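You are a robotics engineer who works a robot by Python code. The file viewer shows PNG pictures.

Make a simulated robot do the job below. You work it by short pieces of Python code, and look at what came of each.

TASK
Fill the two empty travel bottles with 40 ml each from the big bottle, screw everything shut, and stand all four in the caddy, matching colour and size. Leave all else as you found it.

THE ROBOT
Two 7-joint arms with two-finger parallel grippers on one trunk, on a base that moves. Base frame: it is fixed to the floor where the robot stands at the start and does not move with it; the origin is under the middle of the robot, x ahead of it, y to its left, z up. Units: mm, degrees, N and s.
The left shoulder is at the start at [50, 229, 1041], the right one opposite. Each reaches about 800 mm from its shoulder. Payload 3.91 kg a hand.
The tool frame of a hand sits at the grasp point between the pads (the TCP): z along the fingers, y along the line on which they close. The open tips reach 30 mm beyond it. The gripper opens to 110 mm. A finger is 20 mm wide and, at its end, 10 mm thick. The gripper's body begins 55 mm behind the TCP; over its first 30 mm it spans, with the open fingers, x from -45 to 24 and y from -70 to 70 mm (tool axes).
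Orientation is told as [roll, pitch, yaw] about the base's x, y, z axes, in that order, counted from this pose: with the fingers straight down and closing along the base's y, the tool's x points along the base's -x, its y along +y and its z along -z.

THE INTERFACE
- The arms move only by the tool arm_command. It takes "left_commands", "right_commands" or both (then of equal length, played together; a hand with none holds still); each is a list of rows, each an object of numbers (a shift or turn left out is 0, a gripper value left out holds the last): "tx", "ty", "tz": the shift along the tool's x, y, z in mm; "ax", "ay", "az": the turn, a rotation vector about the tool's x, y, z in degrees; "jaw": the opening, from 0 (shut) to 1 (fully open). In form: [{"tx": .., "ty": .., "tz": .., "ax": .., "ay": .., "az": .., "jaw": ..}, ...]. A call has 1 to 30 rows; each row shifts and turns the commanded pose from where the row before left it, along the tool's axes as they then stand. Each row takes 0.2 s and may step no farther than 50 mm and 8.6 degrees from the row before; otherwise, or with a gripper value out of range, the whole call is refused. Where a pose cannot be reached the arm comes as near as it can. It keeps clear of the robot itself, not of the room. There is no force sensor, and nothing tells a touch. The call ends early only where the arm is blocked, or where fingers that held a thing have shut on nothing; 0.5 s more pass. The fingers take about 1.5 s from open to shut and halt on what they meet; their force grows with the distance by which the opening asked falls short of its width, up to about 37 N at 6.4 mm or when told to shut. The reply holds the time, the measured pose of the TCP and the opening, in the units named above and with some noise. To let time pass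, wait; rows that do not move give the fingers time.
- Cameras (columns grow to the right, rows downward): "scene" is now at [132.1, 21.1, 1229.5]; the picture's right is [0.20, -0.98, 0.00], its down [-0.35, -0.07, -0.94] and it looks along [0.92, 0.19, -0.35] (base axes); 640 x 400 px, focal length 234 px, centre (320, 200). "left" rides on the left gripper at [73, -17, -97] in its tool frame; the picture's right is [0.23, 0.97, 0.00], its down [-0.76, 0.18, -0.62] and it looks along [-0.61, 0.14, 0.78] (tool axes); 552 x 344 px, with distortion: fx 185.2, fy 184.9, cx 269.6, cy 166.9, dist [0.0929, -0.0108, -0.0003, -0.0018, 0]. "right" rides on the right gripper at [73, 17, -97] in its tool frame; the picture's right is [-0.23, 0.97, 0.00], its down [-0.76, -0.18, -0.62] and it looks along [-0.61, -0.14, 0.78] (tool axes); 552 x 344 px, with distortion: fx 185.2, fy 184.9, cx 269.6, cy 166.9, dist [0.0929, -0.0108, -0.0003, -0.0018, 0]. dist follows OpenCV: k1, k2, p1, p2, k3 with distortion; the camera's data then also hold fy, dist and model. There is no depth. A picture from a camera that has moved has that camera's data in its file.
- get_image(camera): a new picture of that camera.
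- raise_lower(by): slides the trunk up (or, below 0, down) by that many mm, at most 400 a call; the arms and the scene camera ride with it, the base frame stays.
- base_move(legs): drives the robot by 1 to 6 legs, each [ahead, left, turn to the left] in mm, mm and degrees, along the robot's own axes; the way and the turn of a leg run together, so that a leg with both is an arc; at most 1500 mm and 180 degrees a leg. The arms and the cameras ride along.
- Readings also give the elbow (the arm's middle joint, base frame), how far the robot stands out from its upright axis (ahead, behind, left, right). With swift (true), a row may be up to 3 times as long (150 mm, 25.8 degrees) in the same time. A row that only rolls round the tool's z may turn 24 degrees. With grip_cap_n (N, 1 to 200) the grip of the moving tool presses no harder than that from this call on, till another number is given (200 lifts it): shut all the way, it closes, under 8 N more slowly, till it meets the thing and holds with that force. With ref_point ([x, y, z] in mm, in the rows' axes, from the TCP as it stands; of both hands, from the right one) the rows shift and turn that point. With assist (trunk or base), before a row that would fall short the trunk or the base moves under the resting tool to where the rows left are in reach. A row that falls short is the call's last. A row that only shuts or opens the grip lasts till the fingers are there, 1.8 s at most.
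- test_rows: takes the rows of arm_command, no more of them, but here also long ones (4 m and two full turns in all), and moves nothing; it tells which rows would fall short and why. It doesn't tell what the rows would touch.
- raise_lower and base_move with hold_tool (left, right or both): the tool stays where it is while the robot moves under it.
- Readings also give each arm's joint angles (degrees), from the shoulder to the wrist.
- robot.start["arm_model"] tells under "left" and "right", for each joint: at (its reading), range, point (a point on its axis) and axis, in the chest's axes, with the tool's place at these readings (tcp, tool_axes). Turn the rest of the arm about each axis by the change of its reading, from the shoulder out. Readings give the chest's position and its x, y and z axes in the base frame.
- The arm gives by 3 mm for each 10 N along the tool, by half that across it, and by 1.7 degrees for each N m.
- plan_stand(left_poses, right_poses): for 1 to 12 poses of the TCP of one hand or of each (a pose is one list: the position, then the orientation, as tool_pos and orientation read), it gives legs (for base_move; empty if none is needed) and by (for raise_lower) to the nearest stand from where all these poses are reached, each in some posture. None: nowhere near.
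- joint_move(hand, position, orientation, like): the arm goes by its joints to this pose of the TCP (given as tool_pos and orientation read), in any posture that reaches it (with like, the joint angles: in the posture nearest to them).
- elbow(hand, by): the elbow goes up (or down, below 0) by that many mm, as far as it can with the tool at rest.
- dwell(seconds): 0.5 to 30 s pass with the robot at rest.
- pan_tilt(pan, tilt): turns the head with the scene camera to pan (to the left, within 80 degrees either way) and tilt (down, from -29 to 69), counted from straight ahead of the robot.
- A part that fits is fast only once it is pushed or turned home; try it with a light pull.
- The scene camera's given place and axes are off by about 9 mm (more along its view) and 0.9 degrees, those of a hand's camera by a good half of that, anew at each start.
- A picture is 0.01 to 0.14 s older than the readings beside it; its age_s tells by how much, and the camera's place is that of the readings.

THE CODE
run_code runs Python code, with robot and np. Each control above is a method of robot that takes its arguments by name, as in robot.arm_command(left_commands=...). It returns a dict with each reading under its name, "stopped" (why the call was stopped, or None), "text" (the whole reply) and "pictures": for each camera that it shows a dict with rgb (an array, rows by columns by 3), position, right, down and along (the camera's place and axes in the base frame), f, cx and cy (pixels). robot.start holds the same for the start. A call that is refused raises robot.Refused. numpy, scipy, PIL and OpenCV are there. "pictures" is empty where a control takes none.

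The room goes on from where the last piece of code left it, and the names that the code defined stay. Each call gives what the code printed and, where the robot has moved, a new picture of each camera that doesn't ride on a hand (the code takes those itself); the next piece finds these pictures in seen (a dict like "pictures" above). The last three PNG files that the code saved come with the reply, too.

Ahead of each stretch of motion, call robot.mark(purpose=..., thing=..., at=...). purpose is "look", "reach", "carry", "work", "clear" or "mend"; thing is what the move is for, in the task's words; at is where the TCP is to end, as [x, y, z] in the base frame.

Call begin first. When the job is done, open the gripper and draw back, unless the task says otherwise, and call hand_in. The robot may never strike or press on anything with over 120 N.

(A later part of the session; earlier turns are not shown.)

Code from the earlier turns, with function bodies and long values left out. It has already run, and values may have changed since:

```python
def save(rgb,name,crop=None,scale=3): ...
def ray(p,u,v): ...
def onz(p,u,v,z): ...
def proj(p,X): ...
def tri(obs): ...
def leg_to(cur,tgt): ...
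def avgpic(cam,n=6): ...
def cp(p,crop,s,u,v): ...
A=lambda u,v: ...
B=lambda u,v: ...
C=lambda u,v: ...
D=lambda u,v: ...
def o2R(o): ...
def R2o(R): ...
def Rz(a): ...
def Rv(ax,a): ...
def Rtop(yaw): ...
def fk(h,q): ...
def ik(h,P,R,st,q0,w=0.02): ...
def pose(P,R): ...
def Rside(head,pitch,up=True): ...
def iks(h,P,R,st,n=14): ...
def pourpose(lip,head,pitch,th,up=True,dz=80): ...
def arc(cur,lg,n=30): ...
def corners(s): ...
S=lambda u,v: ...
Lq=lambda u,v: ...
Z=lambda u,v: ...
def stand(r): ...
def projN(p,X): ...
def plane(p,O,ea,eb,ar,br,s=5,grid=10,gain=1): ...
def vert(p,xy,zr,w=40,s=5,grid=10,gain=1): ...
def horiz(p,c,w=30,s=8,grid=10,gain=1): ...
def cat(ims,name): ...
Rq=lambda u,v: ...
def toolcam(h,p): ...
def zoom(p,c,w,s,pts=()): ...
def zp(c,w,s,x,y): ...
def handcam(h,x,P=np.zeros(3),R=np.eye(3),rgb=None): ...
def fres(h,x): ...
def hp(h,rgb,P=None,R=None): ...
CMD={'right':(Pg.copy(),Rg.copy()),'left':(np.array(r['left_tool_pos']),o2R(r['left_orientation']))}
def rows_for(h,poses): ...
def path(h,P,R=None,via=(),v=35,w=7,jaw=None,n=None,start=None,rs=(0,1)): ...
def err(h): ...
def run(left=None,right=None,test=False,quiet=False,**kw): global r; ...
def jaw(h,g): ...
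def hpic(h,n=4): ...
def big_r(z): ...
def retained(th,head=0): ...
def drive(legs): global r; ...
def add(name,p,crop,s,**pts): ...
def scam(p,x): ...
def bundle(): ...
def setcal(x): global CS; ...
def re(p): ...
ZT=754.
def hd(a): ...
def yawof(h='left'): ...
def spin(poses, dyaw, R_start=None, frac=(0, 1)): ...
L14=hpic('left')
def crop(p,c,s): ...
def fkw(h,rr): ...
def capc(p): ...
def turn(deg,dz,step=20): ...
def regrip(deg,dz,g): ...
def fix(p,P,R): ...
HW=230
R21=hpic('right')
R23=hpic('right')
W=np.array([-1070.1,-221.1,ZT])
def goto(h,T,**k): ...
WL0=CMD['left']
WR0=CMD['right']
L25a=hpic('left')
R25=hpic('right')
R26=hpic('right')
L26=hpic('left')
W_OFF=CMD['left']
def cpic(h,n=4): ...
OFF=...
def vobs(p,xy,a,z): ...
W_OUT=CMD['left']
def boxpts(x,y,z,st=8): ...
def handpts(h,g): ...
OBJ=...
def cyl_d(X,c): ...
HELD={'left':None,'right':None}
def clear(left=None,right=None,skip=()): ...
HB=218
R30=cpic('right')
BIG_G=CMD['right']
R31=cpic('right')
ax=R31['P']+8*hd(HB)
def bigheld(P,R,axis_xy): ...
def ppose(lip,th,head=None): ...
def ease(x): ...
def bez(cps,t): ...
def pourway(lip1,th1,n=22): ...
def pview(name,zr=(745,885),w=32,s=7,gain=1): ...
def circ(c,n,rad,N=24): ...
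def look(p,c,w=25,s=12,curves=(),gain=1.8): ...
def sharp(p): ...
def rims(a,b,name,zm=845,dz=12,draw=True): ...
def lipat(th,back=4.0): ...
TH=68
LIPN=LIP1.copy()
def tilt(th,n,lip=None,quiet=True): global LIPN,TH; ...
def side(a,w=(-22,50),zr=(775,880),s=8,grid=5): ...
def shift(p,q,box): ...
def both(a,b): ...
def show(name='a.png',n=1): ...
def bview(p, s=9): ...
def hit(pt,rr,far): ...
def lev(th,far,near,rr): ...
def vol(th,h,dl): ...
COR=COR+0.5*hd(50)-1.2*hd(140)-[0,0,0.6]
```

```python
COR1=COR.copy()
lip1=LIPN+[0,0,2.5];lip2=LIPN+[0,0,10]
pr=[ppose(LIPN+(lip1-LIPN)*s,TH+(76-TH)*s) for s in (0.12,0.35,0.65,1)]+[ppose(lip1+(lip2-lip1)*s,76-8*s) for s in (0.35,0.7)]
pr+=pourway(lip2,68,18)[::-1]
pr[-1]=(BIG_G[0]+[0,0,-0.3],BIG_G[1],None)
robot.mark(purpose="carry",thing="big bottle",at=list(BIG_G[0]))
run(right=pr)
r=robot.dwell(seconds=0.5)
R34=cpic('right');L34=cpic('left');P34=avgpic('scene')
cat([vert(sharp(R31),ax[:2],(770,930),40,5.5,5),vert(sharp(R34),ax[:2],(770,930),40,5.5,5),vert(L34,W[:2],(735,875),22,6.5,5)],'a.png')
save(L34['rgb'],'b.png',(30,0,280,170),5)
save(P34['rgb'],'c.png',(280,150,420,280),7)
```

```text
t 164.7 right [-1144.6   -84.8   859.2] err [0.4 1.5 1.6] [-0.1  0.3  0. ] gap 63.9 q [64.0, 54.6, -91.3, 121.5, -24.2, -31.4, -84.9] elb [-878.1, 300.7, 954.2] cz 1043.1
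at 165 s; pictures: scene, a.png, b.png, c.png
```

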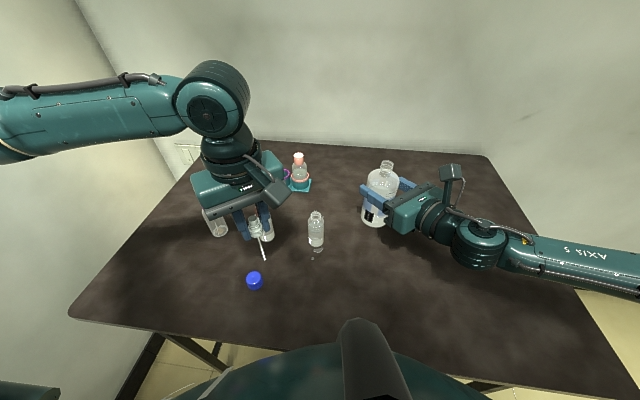

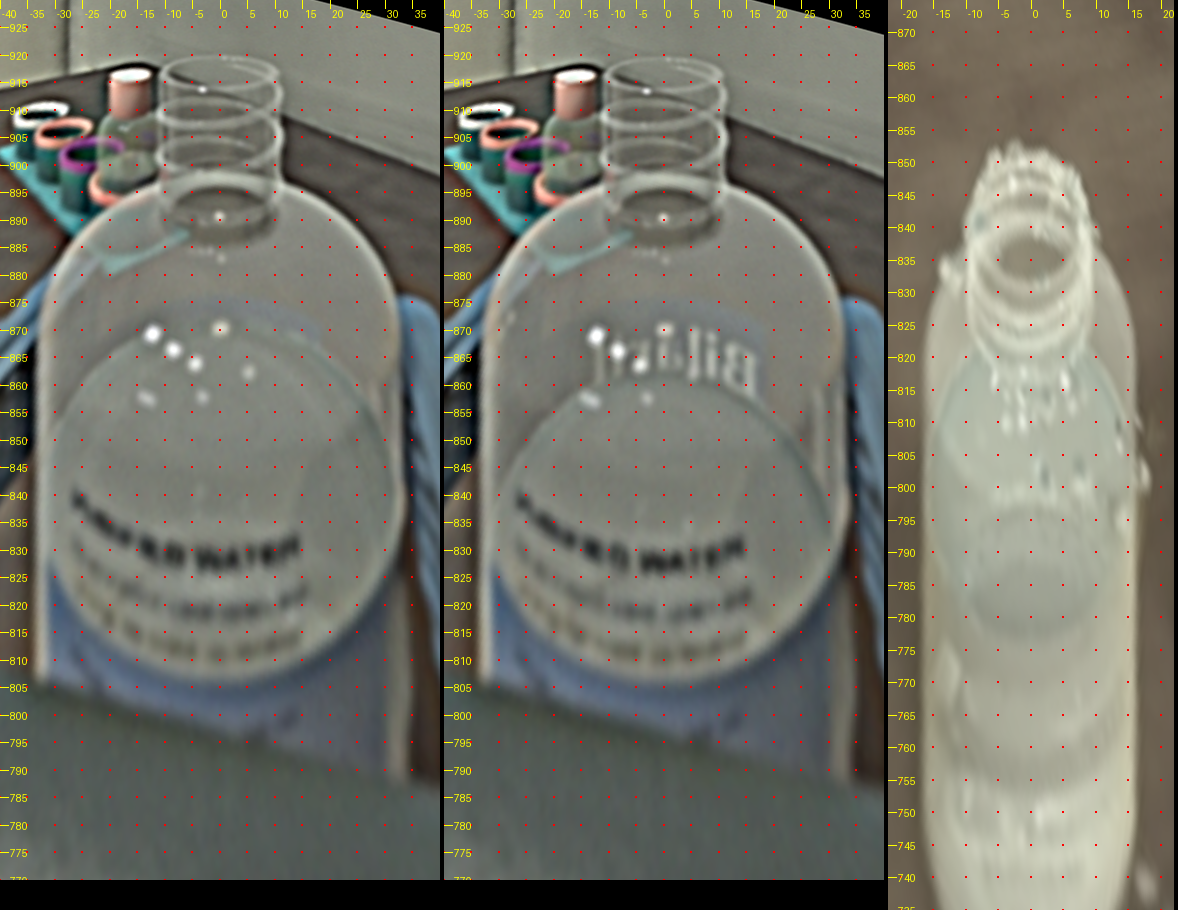

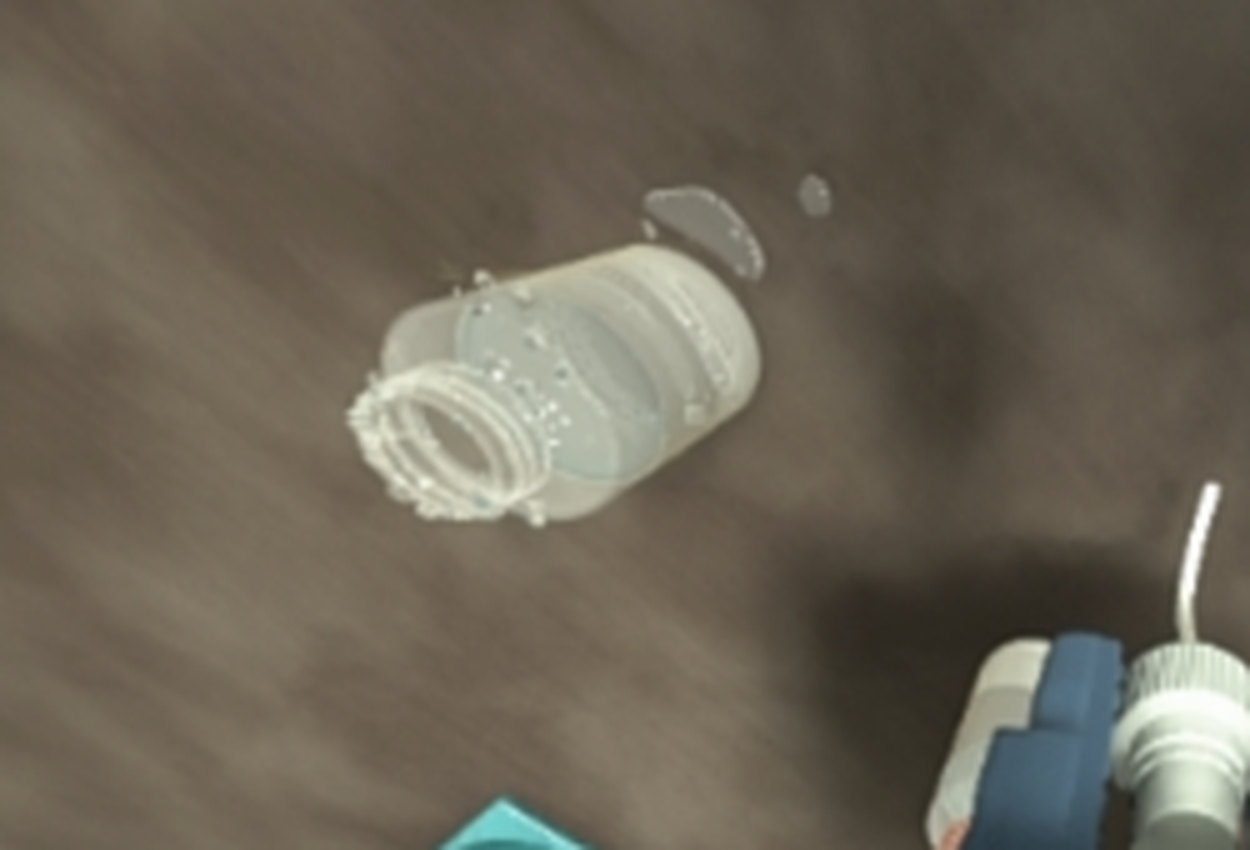

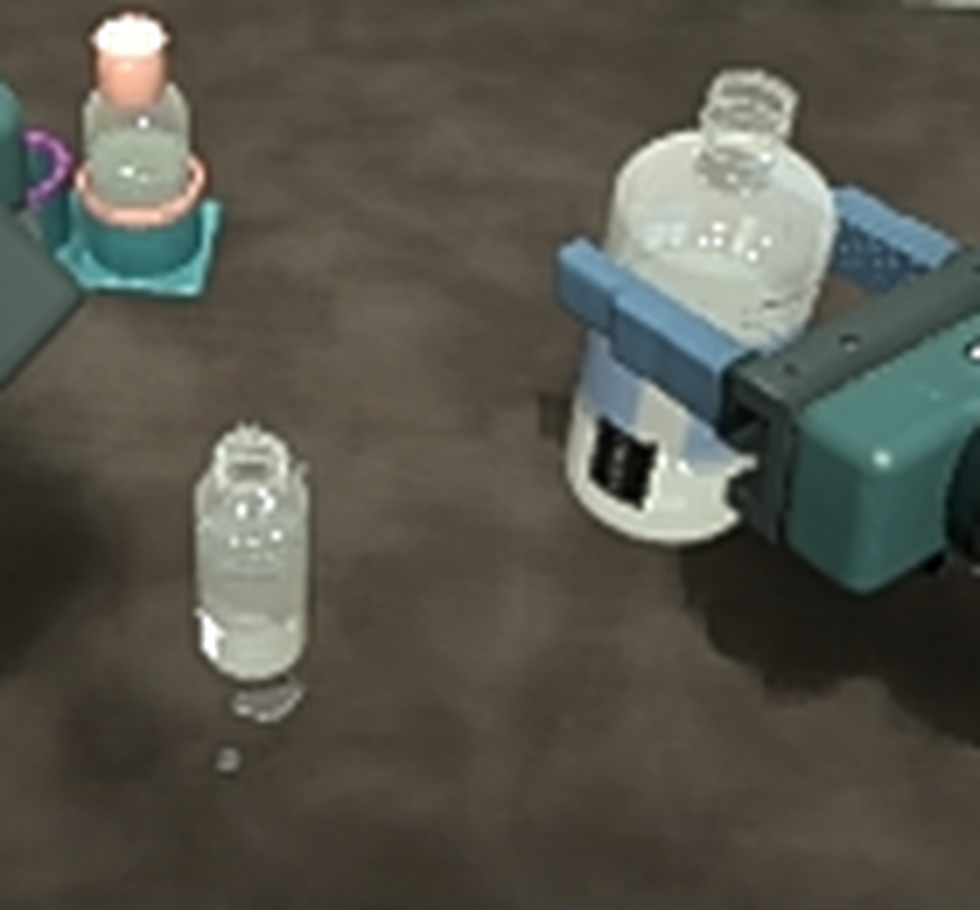

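```python
BIGHELD=HELD['right'];HELD['right']=None
BIG=np.array([ax[0],ax[1],ZT]);OBJ['big']=[(BIG[0],BIG[1],*c[2:]) for c in OBJ['big']]
robot.mark(purpose="reach",thing="white travel bottle",at=list(WR0[0]))
run(right=jaw('right',88))
def big_to_small(goal):
    P,R=CMD['right'];b=P-68*hd(HB)+[0,0,2]
    pr=path('right',b,n=4)
    pre=goal[0]-62*hd(HW)+[0,0,8]
    q=path('right',pre,goal[1],via=[b-25*hd(HB),pre-70*hd(HW)+25*hd(140)+[0,0,30],pre-30*hd(HW)],start=pr[-1][:2],n=9,jaw=54,rs=(0,0.8))
    return pr+q
pr=big_to_small(WR0)
pl=path('left',W_OUT[0]-[0,0,8],W_OUT[1],via=[CMD['left'][0]+[0,0,70],W_OUT[0]+[40,-40,20]],n=len(pr))
clear(pl,pr);run(left=pl,right=pr)
R35=cpic('right');L35=cpic('left');P35=avgpic('scene')
cat([vert(R35,W[:2],(740,880),22,7,5),vert(R35,(-1072,-330.2),(740,880),22,7,5),vert(L35,W[:2],(740,880),22,7,5),vert(re(P35),W[:2],(740,880),22,7,5)],'a.png')
```

```text
t 166.0 right [-1144.6   -84.8   859.2] err [ 0.3  0.5 -2.2] [-0.1 -0.2  0.2] gap 88.0 q [64.4, 54.5, -91.7, 121.6, -23.3, -31.3, -85.2] elb [-880.1, 299.8, 956.3] cz 1043.0
{('l', 'white'): (10.3, 12), ('l', 'cap'): (28.4, 0), ('r', 'big'): (11.8, 0), ('r', 'white'): (32.2, 12), ('r', 'table'): (18.9, 12)}
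t 169.6 left [-1075.9  -224.9   957.3] err [ 0.4 -0.6  0.4] [ 0.1 -0.1 -0.4] gap 22.4 q [100.0, 23.9, -83.2, 98.4, 100.9, -99.2, 126.1] elb [-983.9, -505.6, 1095.6] cz 1043.1
t 169.6 right [-1023.7  -165.8   804. ] err [ 1.3  1.3 -1.2] [ 0.1 -0.  -0.1] gap 54.0 q [52.3, 46.9, -97.9, 129.7, -34.9, -38.2, -90.7] elb [-877.5, 273.0, 903.1] cz 1043.1
at 170 s; pictures: scene, a.png
```

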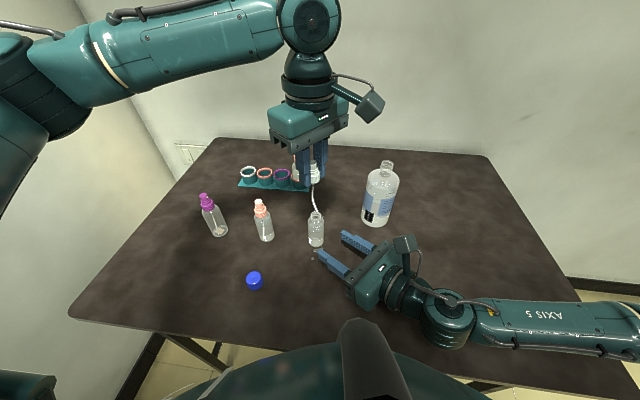

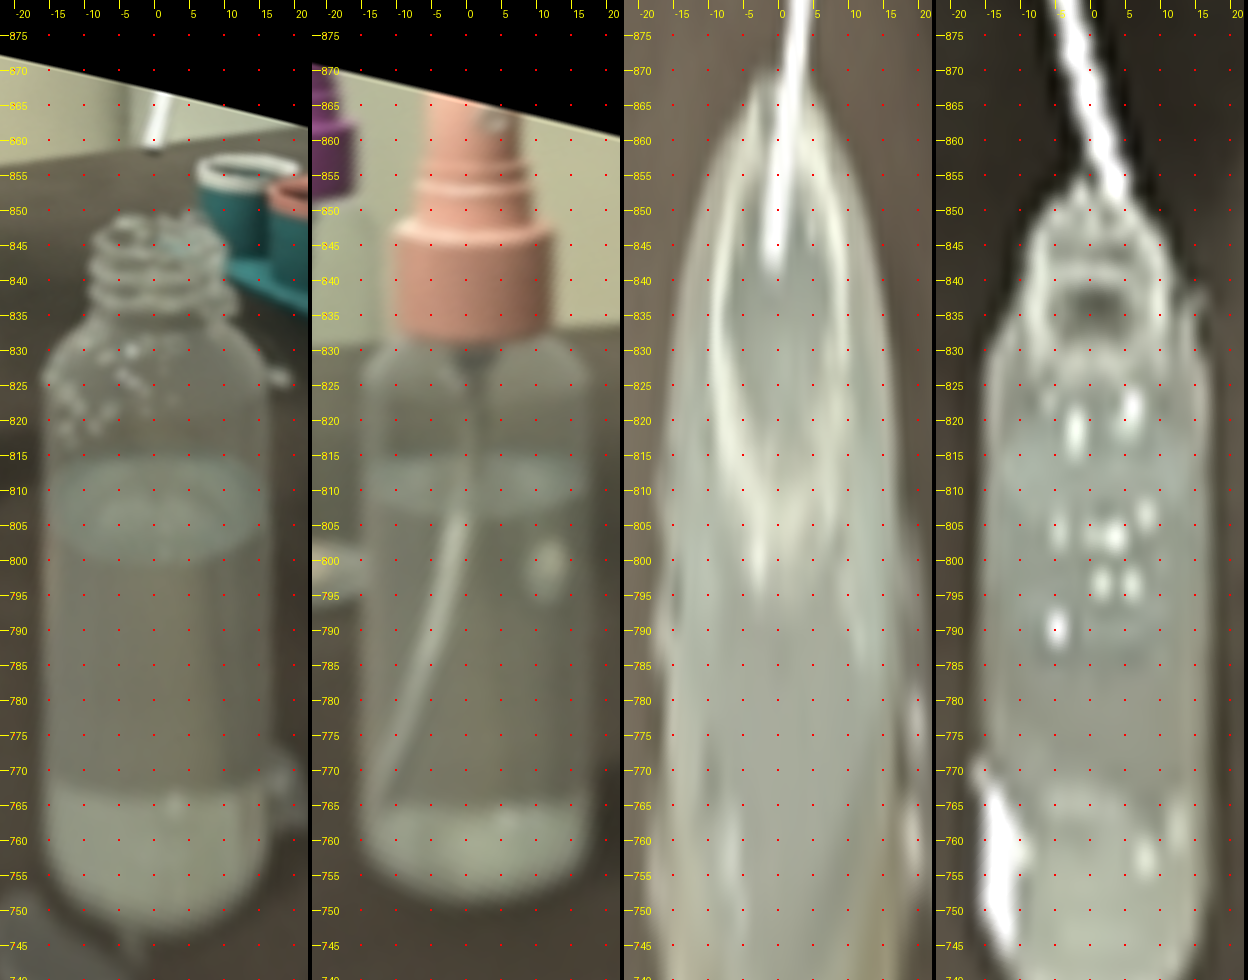

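```python
g=WR0[0]+0.3*hd(140)
run(right=path('right',g,n=4)+[(g,WR0[1],0)])
robot.mark(purpose="carry",thing="white travel bottle's cap",at=list(W_OFF[0]))
P=CMD['left'][0];a1=P-[0,0,22];a2=W_OFF[0]+[0,0,52];a3=W_OFF[0]+[0,0,13]
pl=path('left',a1,n=3);pl+=path('left',a3,via=[a2+[0,0,8],a2],start=pl[-1][:2],n=7)
run(left=pl)
R36=cpic('right');L36=cpic('left');P36=avgpic('scene')
cat([vert(R36,W[:2],(740,880),22,7,5),vert(fix(R26,R36['P'],R36['R']),W[:2],(740,880),22,7,5),vert(re(P36),W[:2],(740,880),22,7,5)],'a.png')
cat([crop(L26,(220,80,320,190),6),crop(L36,(220,80,320,190),6)],'b.png')
```

```text
t 171.5 right [-1063.8  -213.1   796. ] err [ 0.7  1.7 -1.4] [-0.1  0.1 -0.1] gap 31.2 q [55.2, 36.0, -96.5, 119.1, -29.5, -37.7, -91.5] elb [-917.6, 224.8, 891.1] cz 1043.1
t 174.0 left [-1068.3  -220.    882.3] err [ 1.6 -0.7  1.9] [ 0.1 -0.1 -0.4] gap 22.4 q [93.9, 24.4, -88.8, 102.8, 94.2, -91.9, 128.8] elb [-986.1, -508.3, 1061.1] cz 1041.8
at 174 s; pictures: scene, a.png, b.png
```

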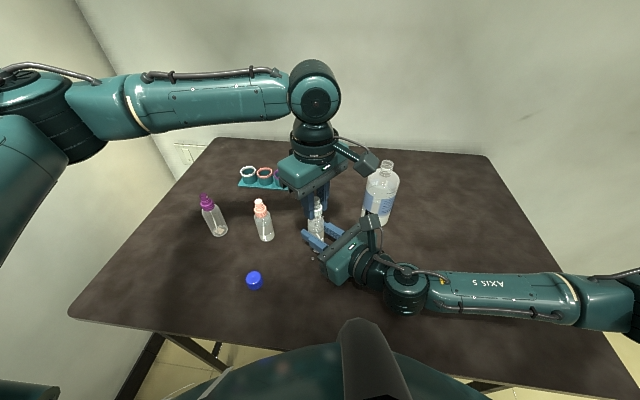

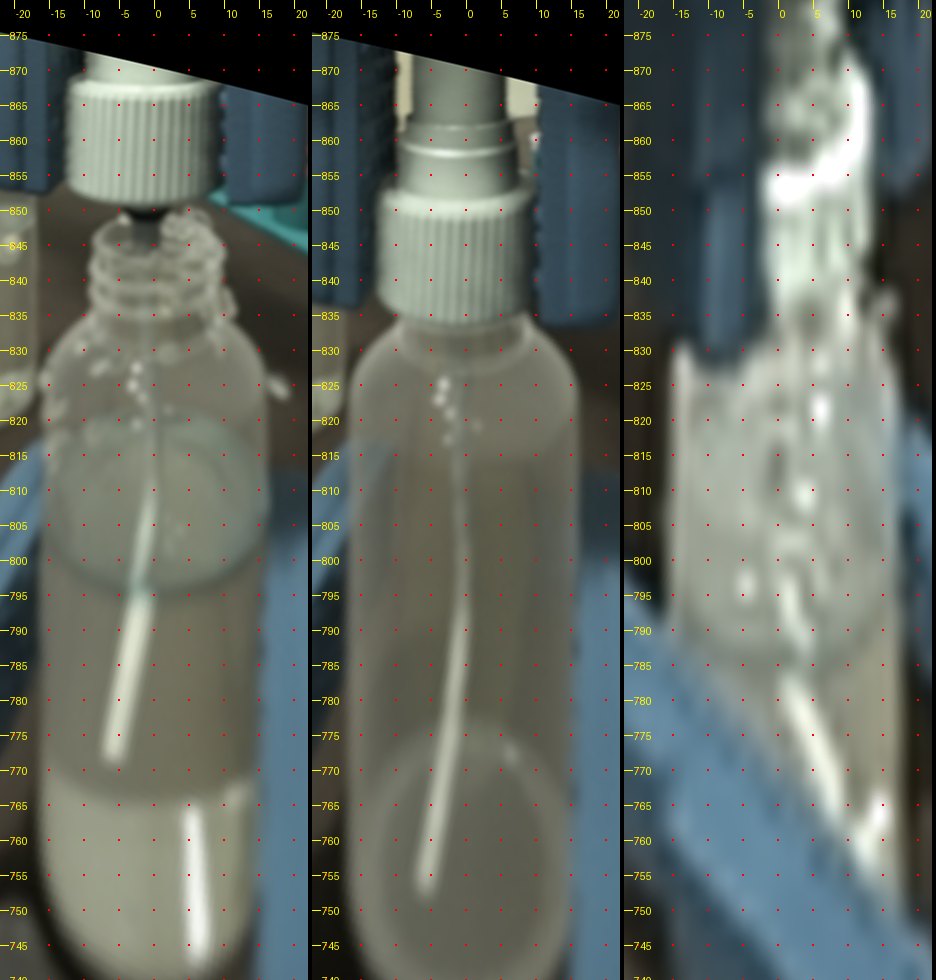

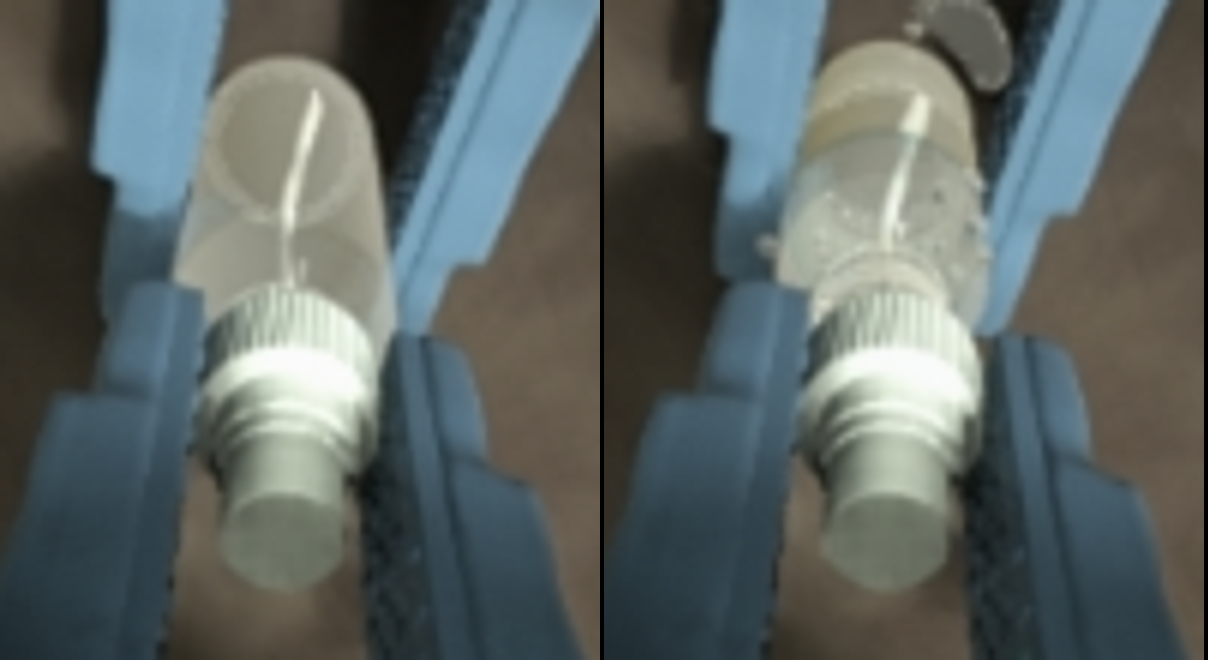

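```python
robot.mark(purpose="work",thing="screw the white travel bottle shut",at=list(WL0[0]))
T=W_OFF[0]+1.0*hd(140)+0.5*hd(230)-[0,0,3.5]
run(left=path('left',T,n=4))
R37=cpic('right')
run(left=turn(-285,-2.4,20),swift=True)
R38=cpic('right');print(err('right'))
cat([vert(fix(p,R23['P'],R23['R']),W[:2],(790,875),22,7,5) for p in (R23,R25,R37,R38)],'a.png')
```

```text
t 175.0 left [-1069.4  -219.7   865.8] err [1.  0.5 8. ] [ 0.1  0.1 -0.4] gap 22.4 q [92.8, 24.1, -89.4, 102.6, 92.8, -91.1, 128.7] elb [-987.8, -509.7, 1056.6] cz 1041.6
t 178.6 left [-1069.4  -219.7   863.4] err [-0.7 -1.   2. ] [-0.1  0.  -0.5] gap 22.4 q [90.1, 24.3, -88.2, 102.7, 90.6, -91.9, -156.5] elb [-988.2, -508.9, 1042.4] cz 1043.2
(array([ 0.3,  2. , -1.4]), array([ 0.1, -0.2, -0.1]))
at 179 s; pictures: scene, a.png
```

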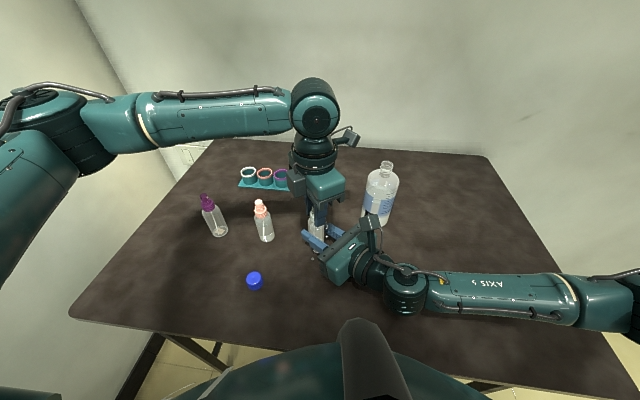

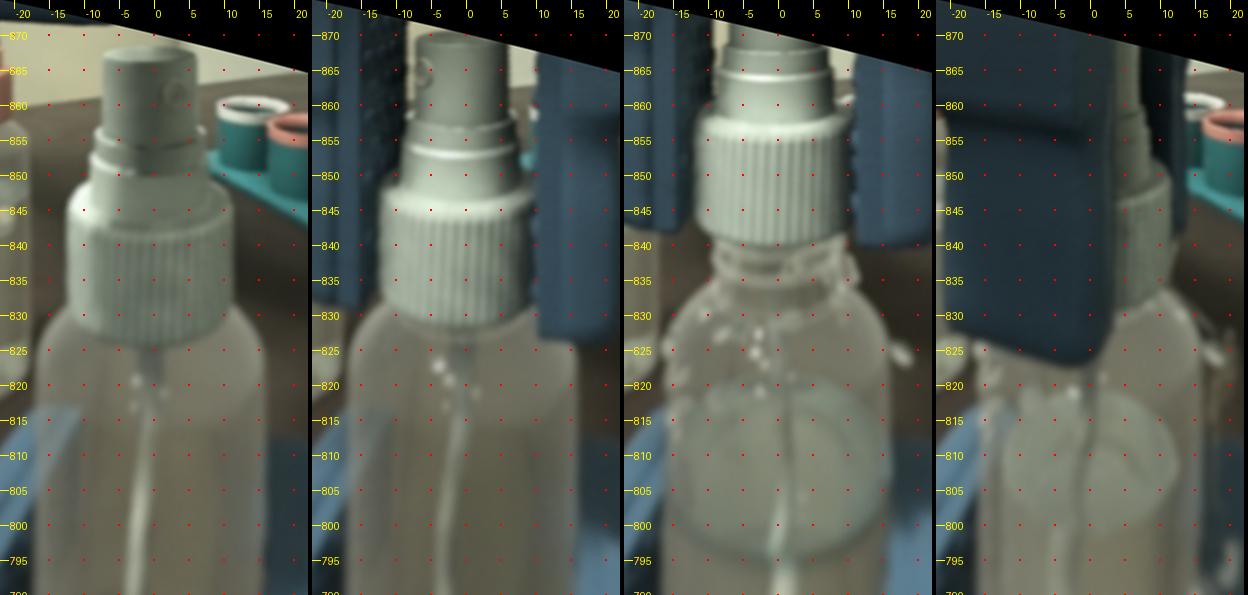

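```python
regrip(300,0.8,33)
R39=cpic('right')
run(left=turn(-180,-1.5,20),swift=True)
R40=cpic('right');print(err('right'))
cat([vert(fix(p,R23['P'],R23['R']),W[:2],(770,875),22,7,5) for p in (R23,R25,R39,R40)],'a.png')
save(R40['rgb'],'b.png',(150,60,400,220),5)
```

```text
t 185.1 left [-1069.4  -219.7   864.2] err [-0.4 -0.9  0.5] [-0.1 -0.1 -0.5] gap 22.4 q [92.2, 24.2, -90.4, 102.7, 92.0, -90.2, 143.7] elb [-987.3, -509.3, 1055.3] cz 1042.6
t 187.5 left [-1069.4  -219.7   862.7] err [-0.6  0.3 -0.5] [-0.1 -0.2 -0.3] gap 22.3 q [90.2, 24.3, -89.0, 102.5, 90.7, -91.1, -36.4] elb [-989.7, -510.8, 1048.0] cz 1044.0
(array([ 0.6,  1.3, -0.7]), array([ 0.1, -0.1, -0.3]))
at 188 s; pictures: scene, a.png, b.png
```

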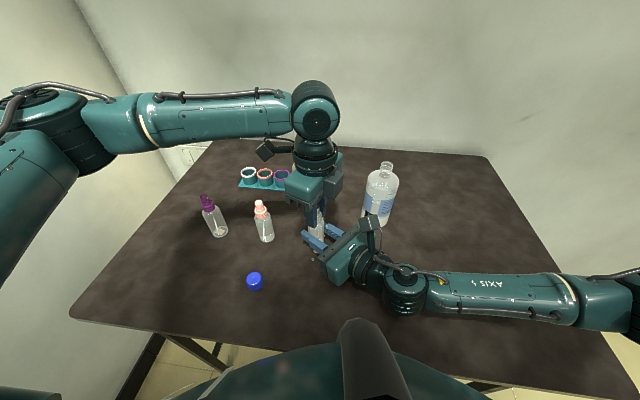

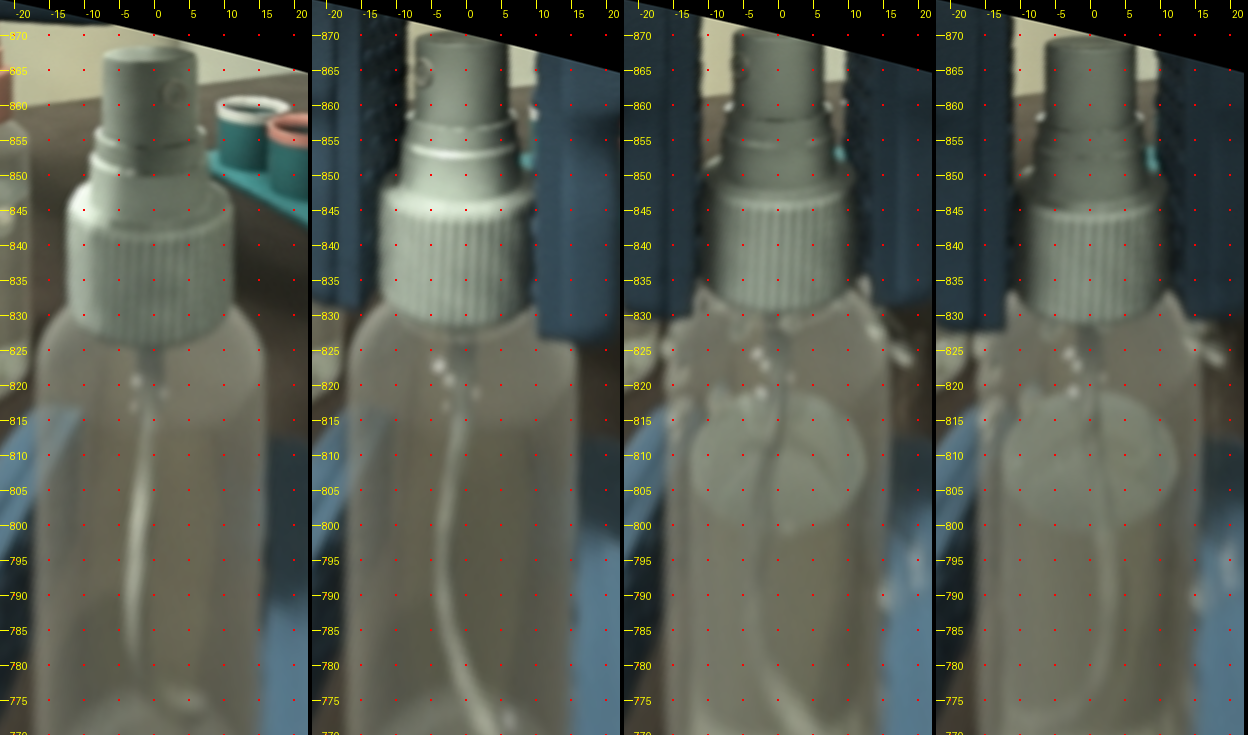

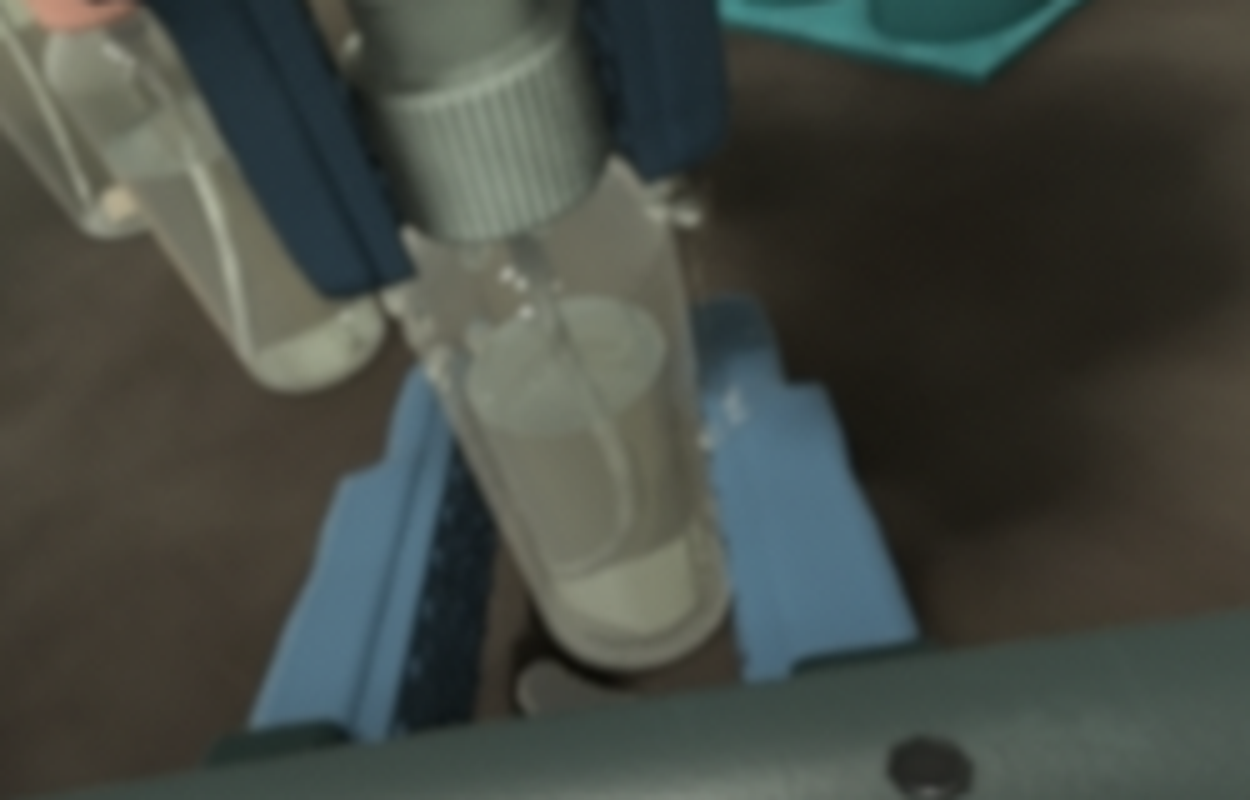

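```python
La=cpic('left')
run(left=turn(-120,-0.9,15),swift=True)
R41=cpic('right');L41=cpic('left');print(err('right'))
cat([crop(p,(235,110,305,190),6) for p in (L25a,La,L41)],'b.png')
cat([vert(fix(p,R23['P'],R23['R']),W[:2],(750,875),22,7,5) for p in (R23,R40,R41)],'a.png')
```

```text
t 192.5 left [-1069.4  -219.7   861.8] err [ 0.9  0.1 -1. ] [-0.1  0.   0.7] gap 22.6 q [89.4, 24.2, -87.7, 102.7, 89.9, -92.2, -155.2] elb [-987.8, -507.2, 1040.9] cz 1043.4
(array([ 0.9,  1.6, -0.7]), array([ 0.1, -0.1, -0.9]))
at 193 s; pictures: scene, b.png, a.png
```

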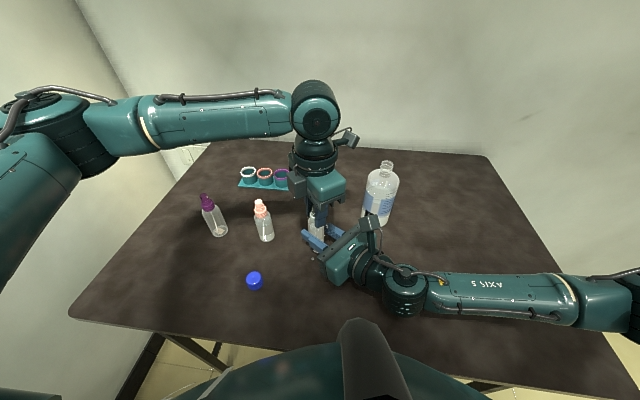

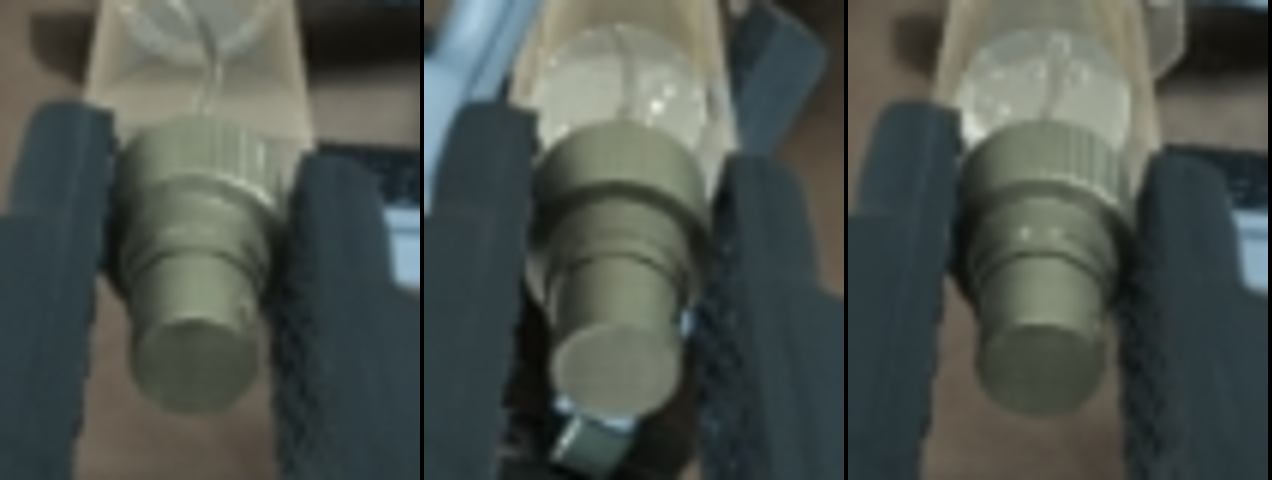

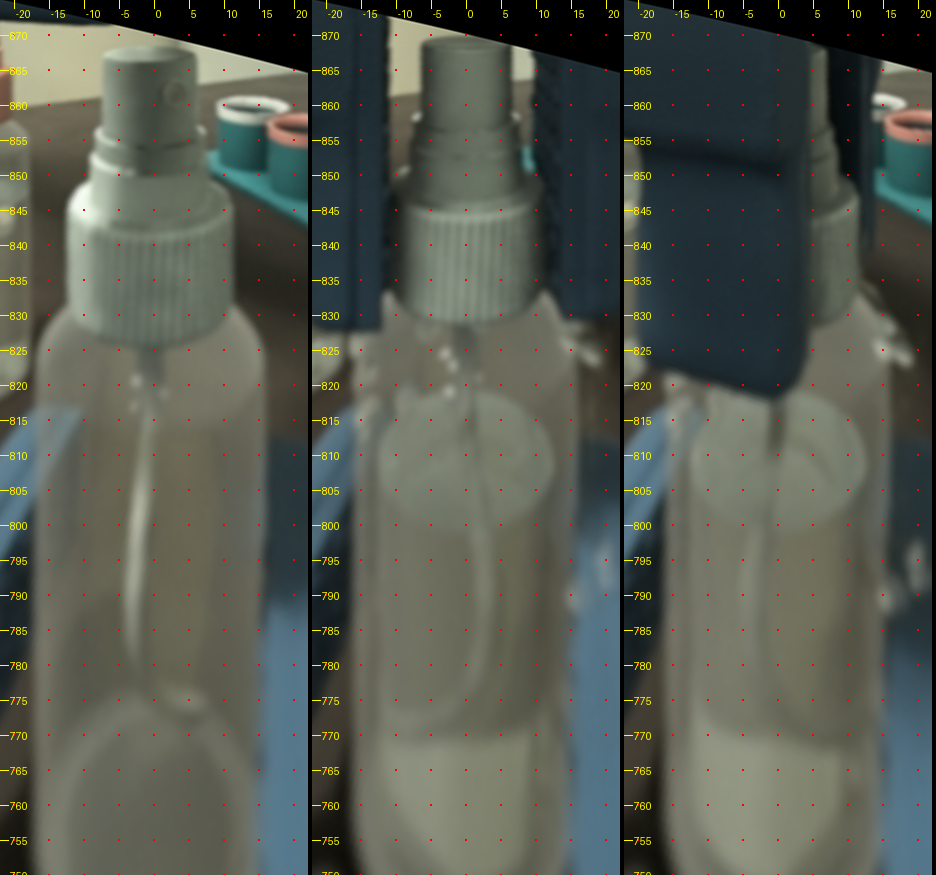

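```python
def smallheld(rad=16.5,L=107.3): return np.array([[rad*np.cos(a),rad*np.sin(a),z] for a in np.linspace(0,6.28,18) for z in np.linspace(36,L,8)])
RING={'w':np.array([-1254,-427.,788]),'s':np.array([-1252.8,-380.3,788]),'p':np.array([-1252.3,-333.7,788])}
robot.mark(purpose="carry",thing="white travel bottle",at=[-1254,-427,865])
run(right=jaw('right',56))
HELD['left']=smallheld();OBJ.pop('white')
T=RING['w']+[0,0,107.3+6]-OFF['left'][0]
pl=path('left',T,Rtop(60),via=[CMD['left'][0]+[0,0,85],T+[30,35,60]],n=14,rs=(0.1,1))
clear(pl);print(run(left=pl,test=True))
run(left=pl,swift=True)
def ringview(k,name='a.png',rad=16.3,L=107.3,rr=19.7):
    a=cpic('left',6);b=cpic('right',6);s=re(avgpic('scene'))
    bot=a['P']+a['R']@[0,0,L-2.5]
    cv=[circ(bot,[0,0,1],rad,16),circ(RING[k],[0,0,1],rr,16)]
    cat([look(sharp(p),RING[k]+[0,0,3],32,6.7,cv,1) for p in (a,b,s)],name)
    cat([look(p,RING[k]+[0,0,3],32,6.7,(),1) for p in (a,b,s)],'b.png');return a,b,s
L42,R42,P42=ringview('w')
```

```text
t 193.6 right [-1063.8  -213.1   796. ] err [ 1.6  0.9 -1.1] [-0.  -0.   0.2] gap 56.6 q [55.4, 36.2, -96.8, 119.1, -29.7, -37.5, -91.2] elb [-919.4, 226.7, 892.7] cz 1043.4
{('l', 'salmon'): (38.9, 5), ('l', 'rings'): (5.2, 13), ('l', 'table'): (6.2, 0), 'hands': (11.3, 2)}
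every row is in reach
t 197.5 left [-1253.   -426.5   901.5] err [ 0.2  0.2 -2.7] [ 0.2 -0.1 -0.2] gap 22.3 q [94.4, 29.9, -89.4, 55.6, 91.8, -94.6, -94.8] elb [-976.0, -534.9, 1066.3] cz 1043.8
at 198 s; pictures: scene, a.png, b.png
```

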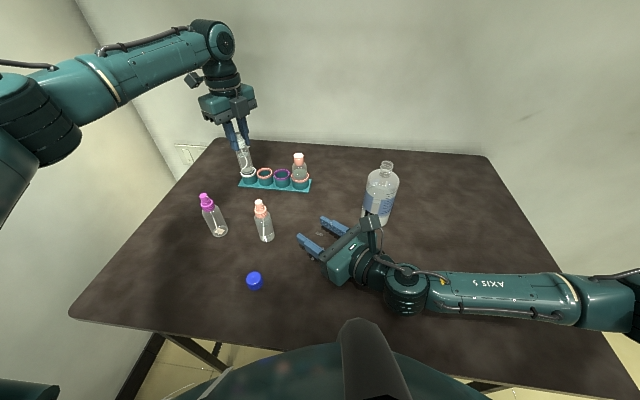

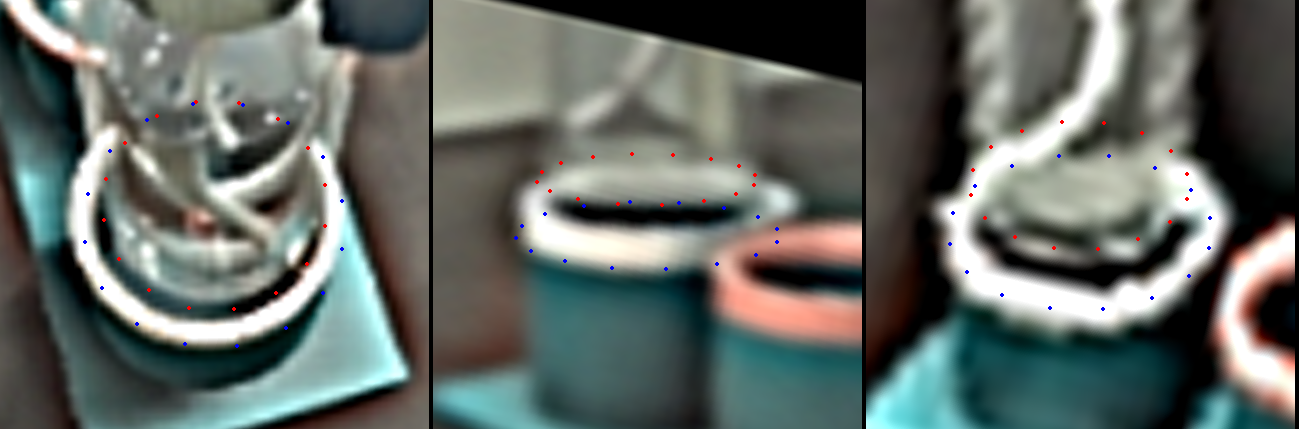

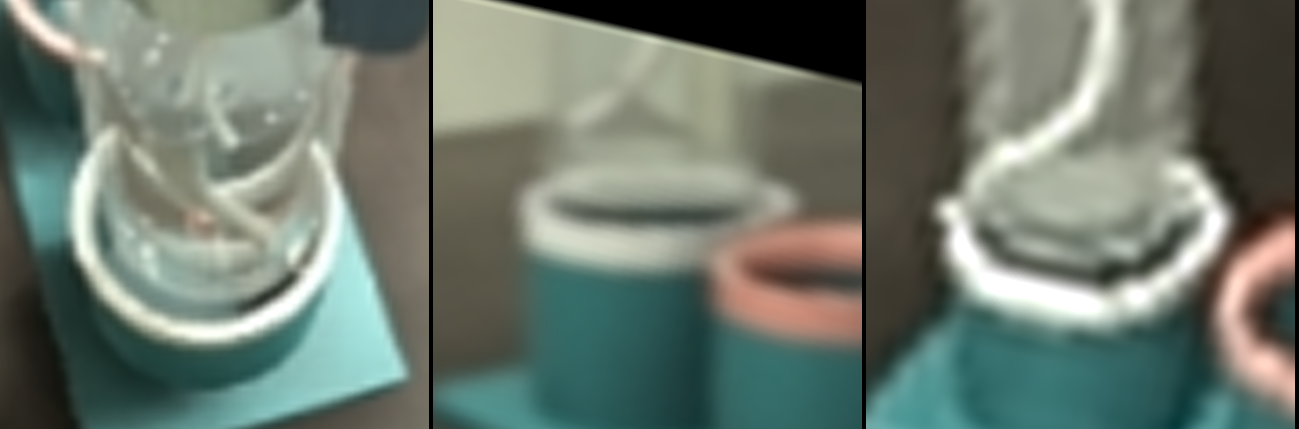

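```python
d=1.0*hd(135)+0.5*hd(50);P=CMD['left'][0]+d
pl=[(P,CMD['left'][1],None)];pl+=path('left',P-[0,0,10],start=pl[-1][:2],n=3)
run(left=pl)
if err('left')[0][2]<2.5:
    run(left=path('left',[P[0],P[1],864.5],n=5))
L43,R43,P43=ringview('w')
```

```text
t 199.6 left [-1253.4  -425.4   891.5] err [ 0.2  0.6 -0.1] [ 0.  -0.1 -0.2] gap 22.3 q [93.5, 29.8, -89.4, 55.8, 91.4, -93.7, -94.6] elb [-975.9, -534.5, 1061.7] cz 1043.8
t 200.9 left [-1253.4  -425.4   864.5] err [-1.8  0.5  2.1] [ 0.1 -0.1 -0.2] gap 22.3 q [90.9, 29.9, -89.4, 55.7, 90.3, -91.4, -94.8] elb [-975.4, -537.7, 1049.5] cz 1043.8
at 202 s; pictures: scene, a.png, b.png
```

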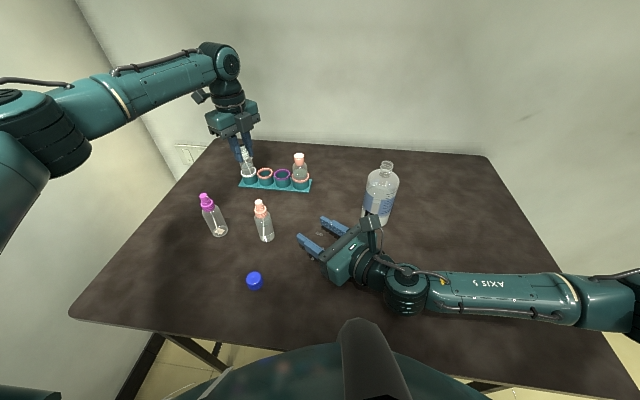

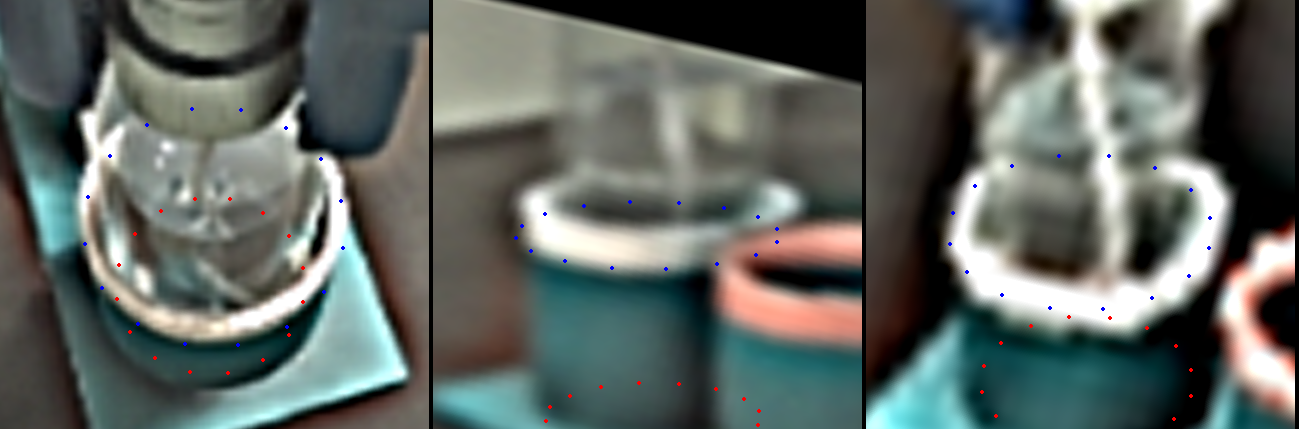

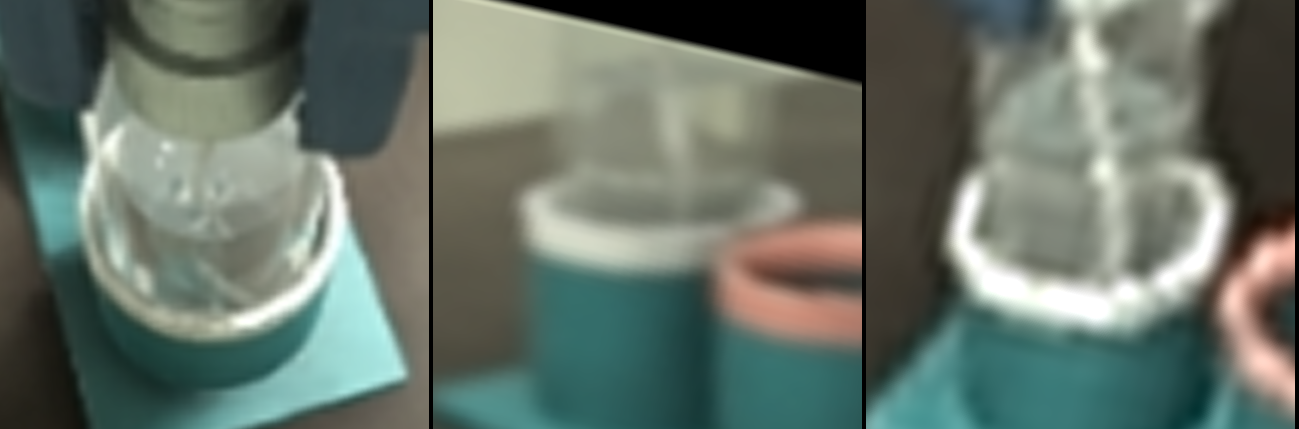

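```python
robot.mark(purpose="reach",thing="salmon travel bottle",at=[-1072,-330,862])
run(left=jaw('left',38));HELD['left']=None
OBJ['whiteC']=[(-1254,-426.5,16.5,754,834),(-1254,-426.5,11.5,834,871)]
SAL=np.array([-1072.1,-330.2,ZT])
T=SAL+[0,0,152]-OFF['left'][0]
pl=path('left',T,Rtop(50),via=[CMD['left'][0]+[0,0,110],T+[-20,-10,35]],n=11,rs=(0.3,1))
clear(pl);run(left=pl)
L44=cpic('left');R44=cpic('right')
cat([horiz(L44,[*L44['P'][:2],866.5],22,10,5),vert(R44,SAL[:2],(800,875),22,10,5),vert(re(R21),(-1070.2,-220.8),(800,875),22,10,5)],'a.png')
save(L44['rgb'],'b.png',None,2)
cat([vert(L44,(-1075,-440.5),(735,885),22,6.5,5),vert(R44,(-1075,-440.5),(735,885),22,6.5,5),vert(re(L14),(-1075,-440.5),(735,885),22,6.5,5),vert(re(R30),(-1251.4,-283.8),(735,885),24,6.5,5)],'c.png')
```

```text
t 202.4 left [-1253.4  -425.4   864.5] err [-1.8 -0.5 -0.2] [ 0.1 -0.1 -0.2] gap 38.5 q [90.9, 29.9, -89.4, 55.8, 90.3, -91.3, -94.7] elb [-975.4, -537.7, 1049.5] cz 1043.8
{('l', 'salmon'): (11.7, 10), ('l', 'whiteC'): (3.5, 2)}
t 205.4 left [-1071.1  -329.7   906.2] err [-0.7  2.1  2.5] [-0.1  0.2 -0.2] gap 38.5 q [96.4, 42.8, -87.4, 109.9, 96.6, -94.8, -63.2] elb [-936.4, -595.1, 1070.2] cz 1042.9
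at 205 s; pictures: scene, a.png, b.png, c.png
```

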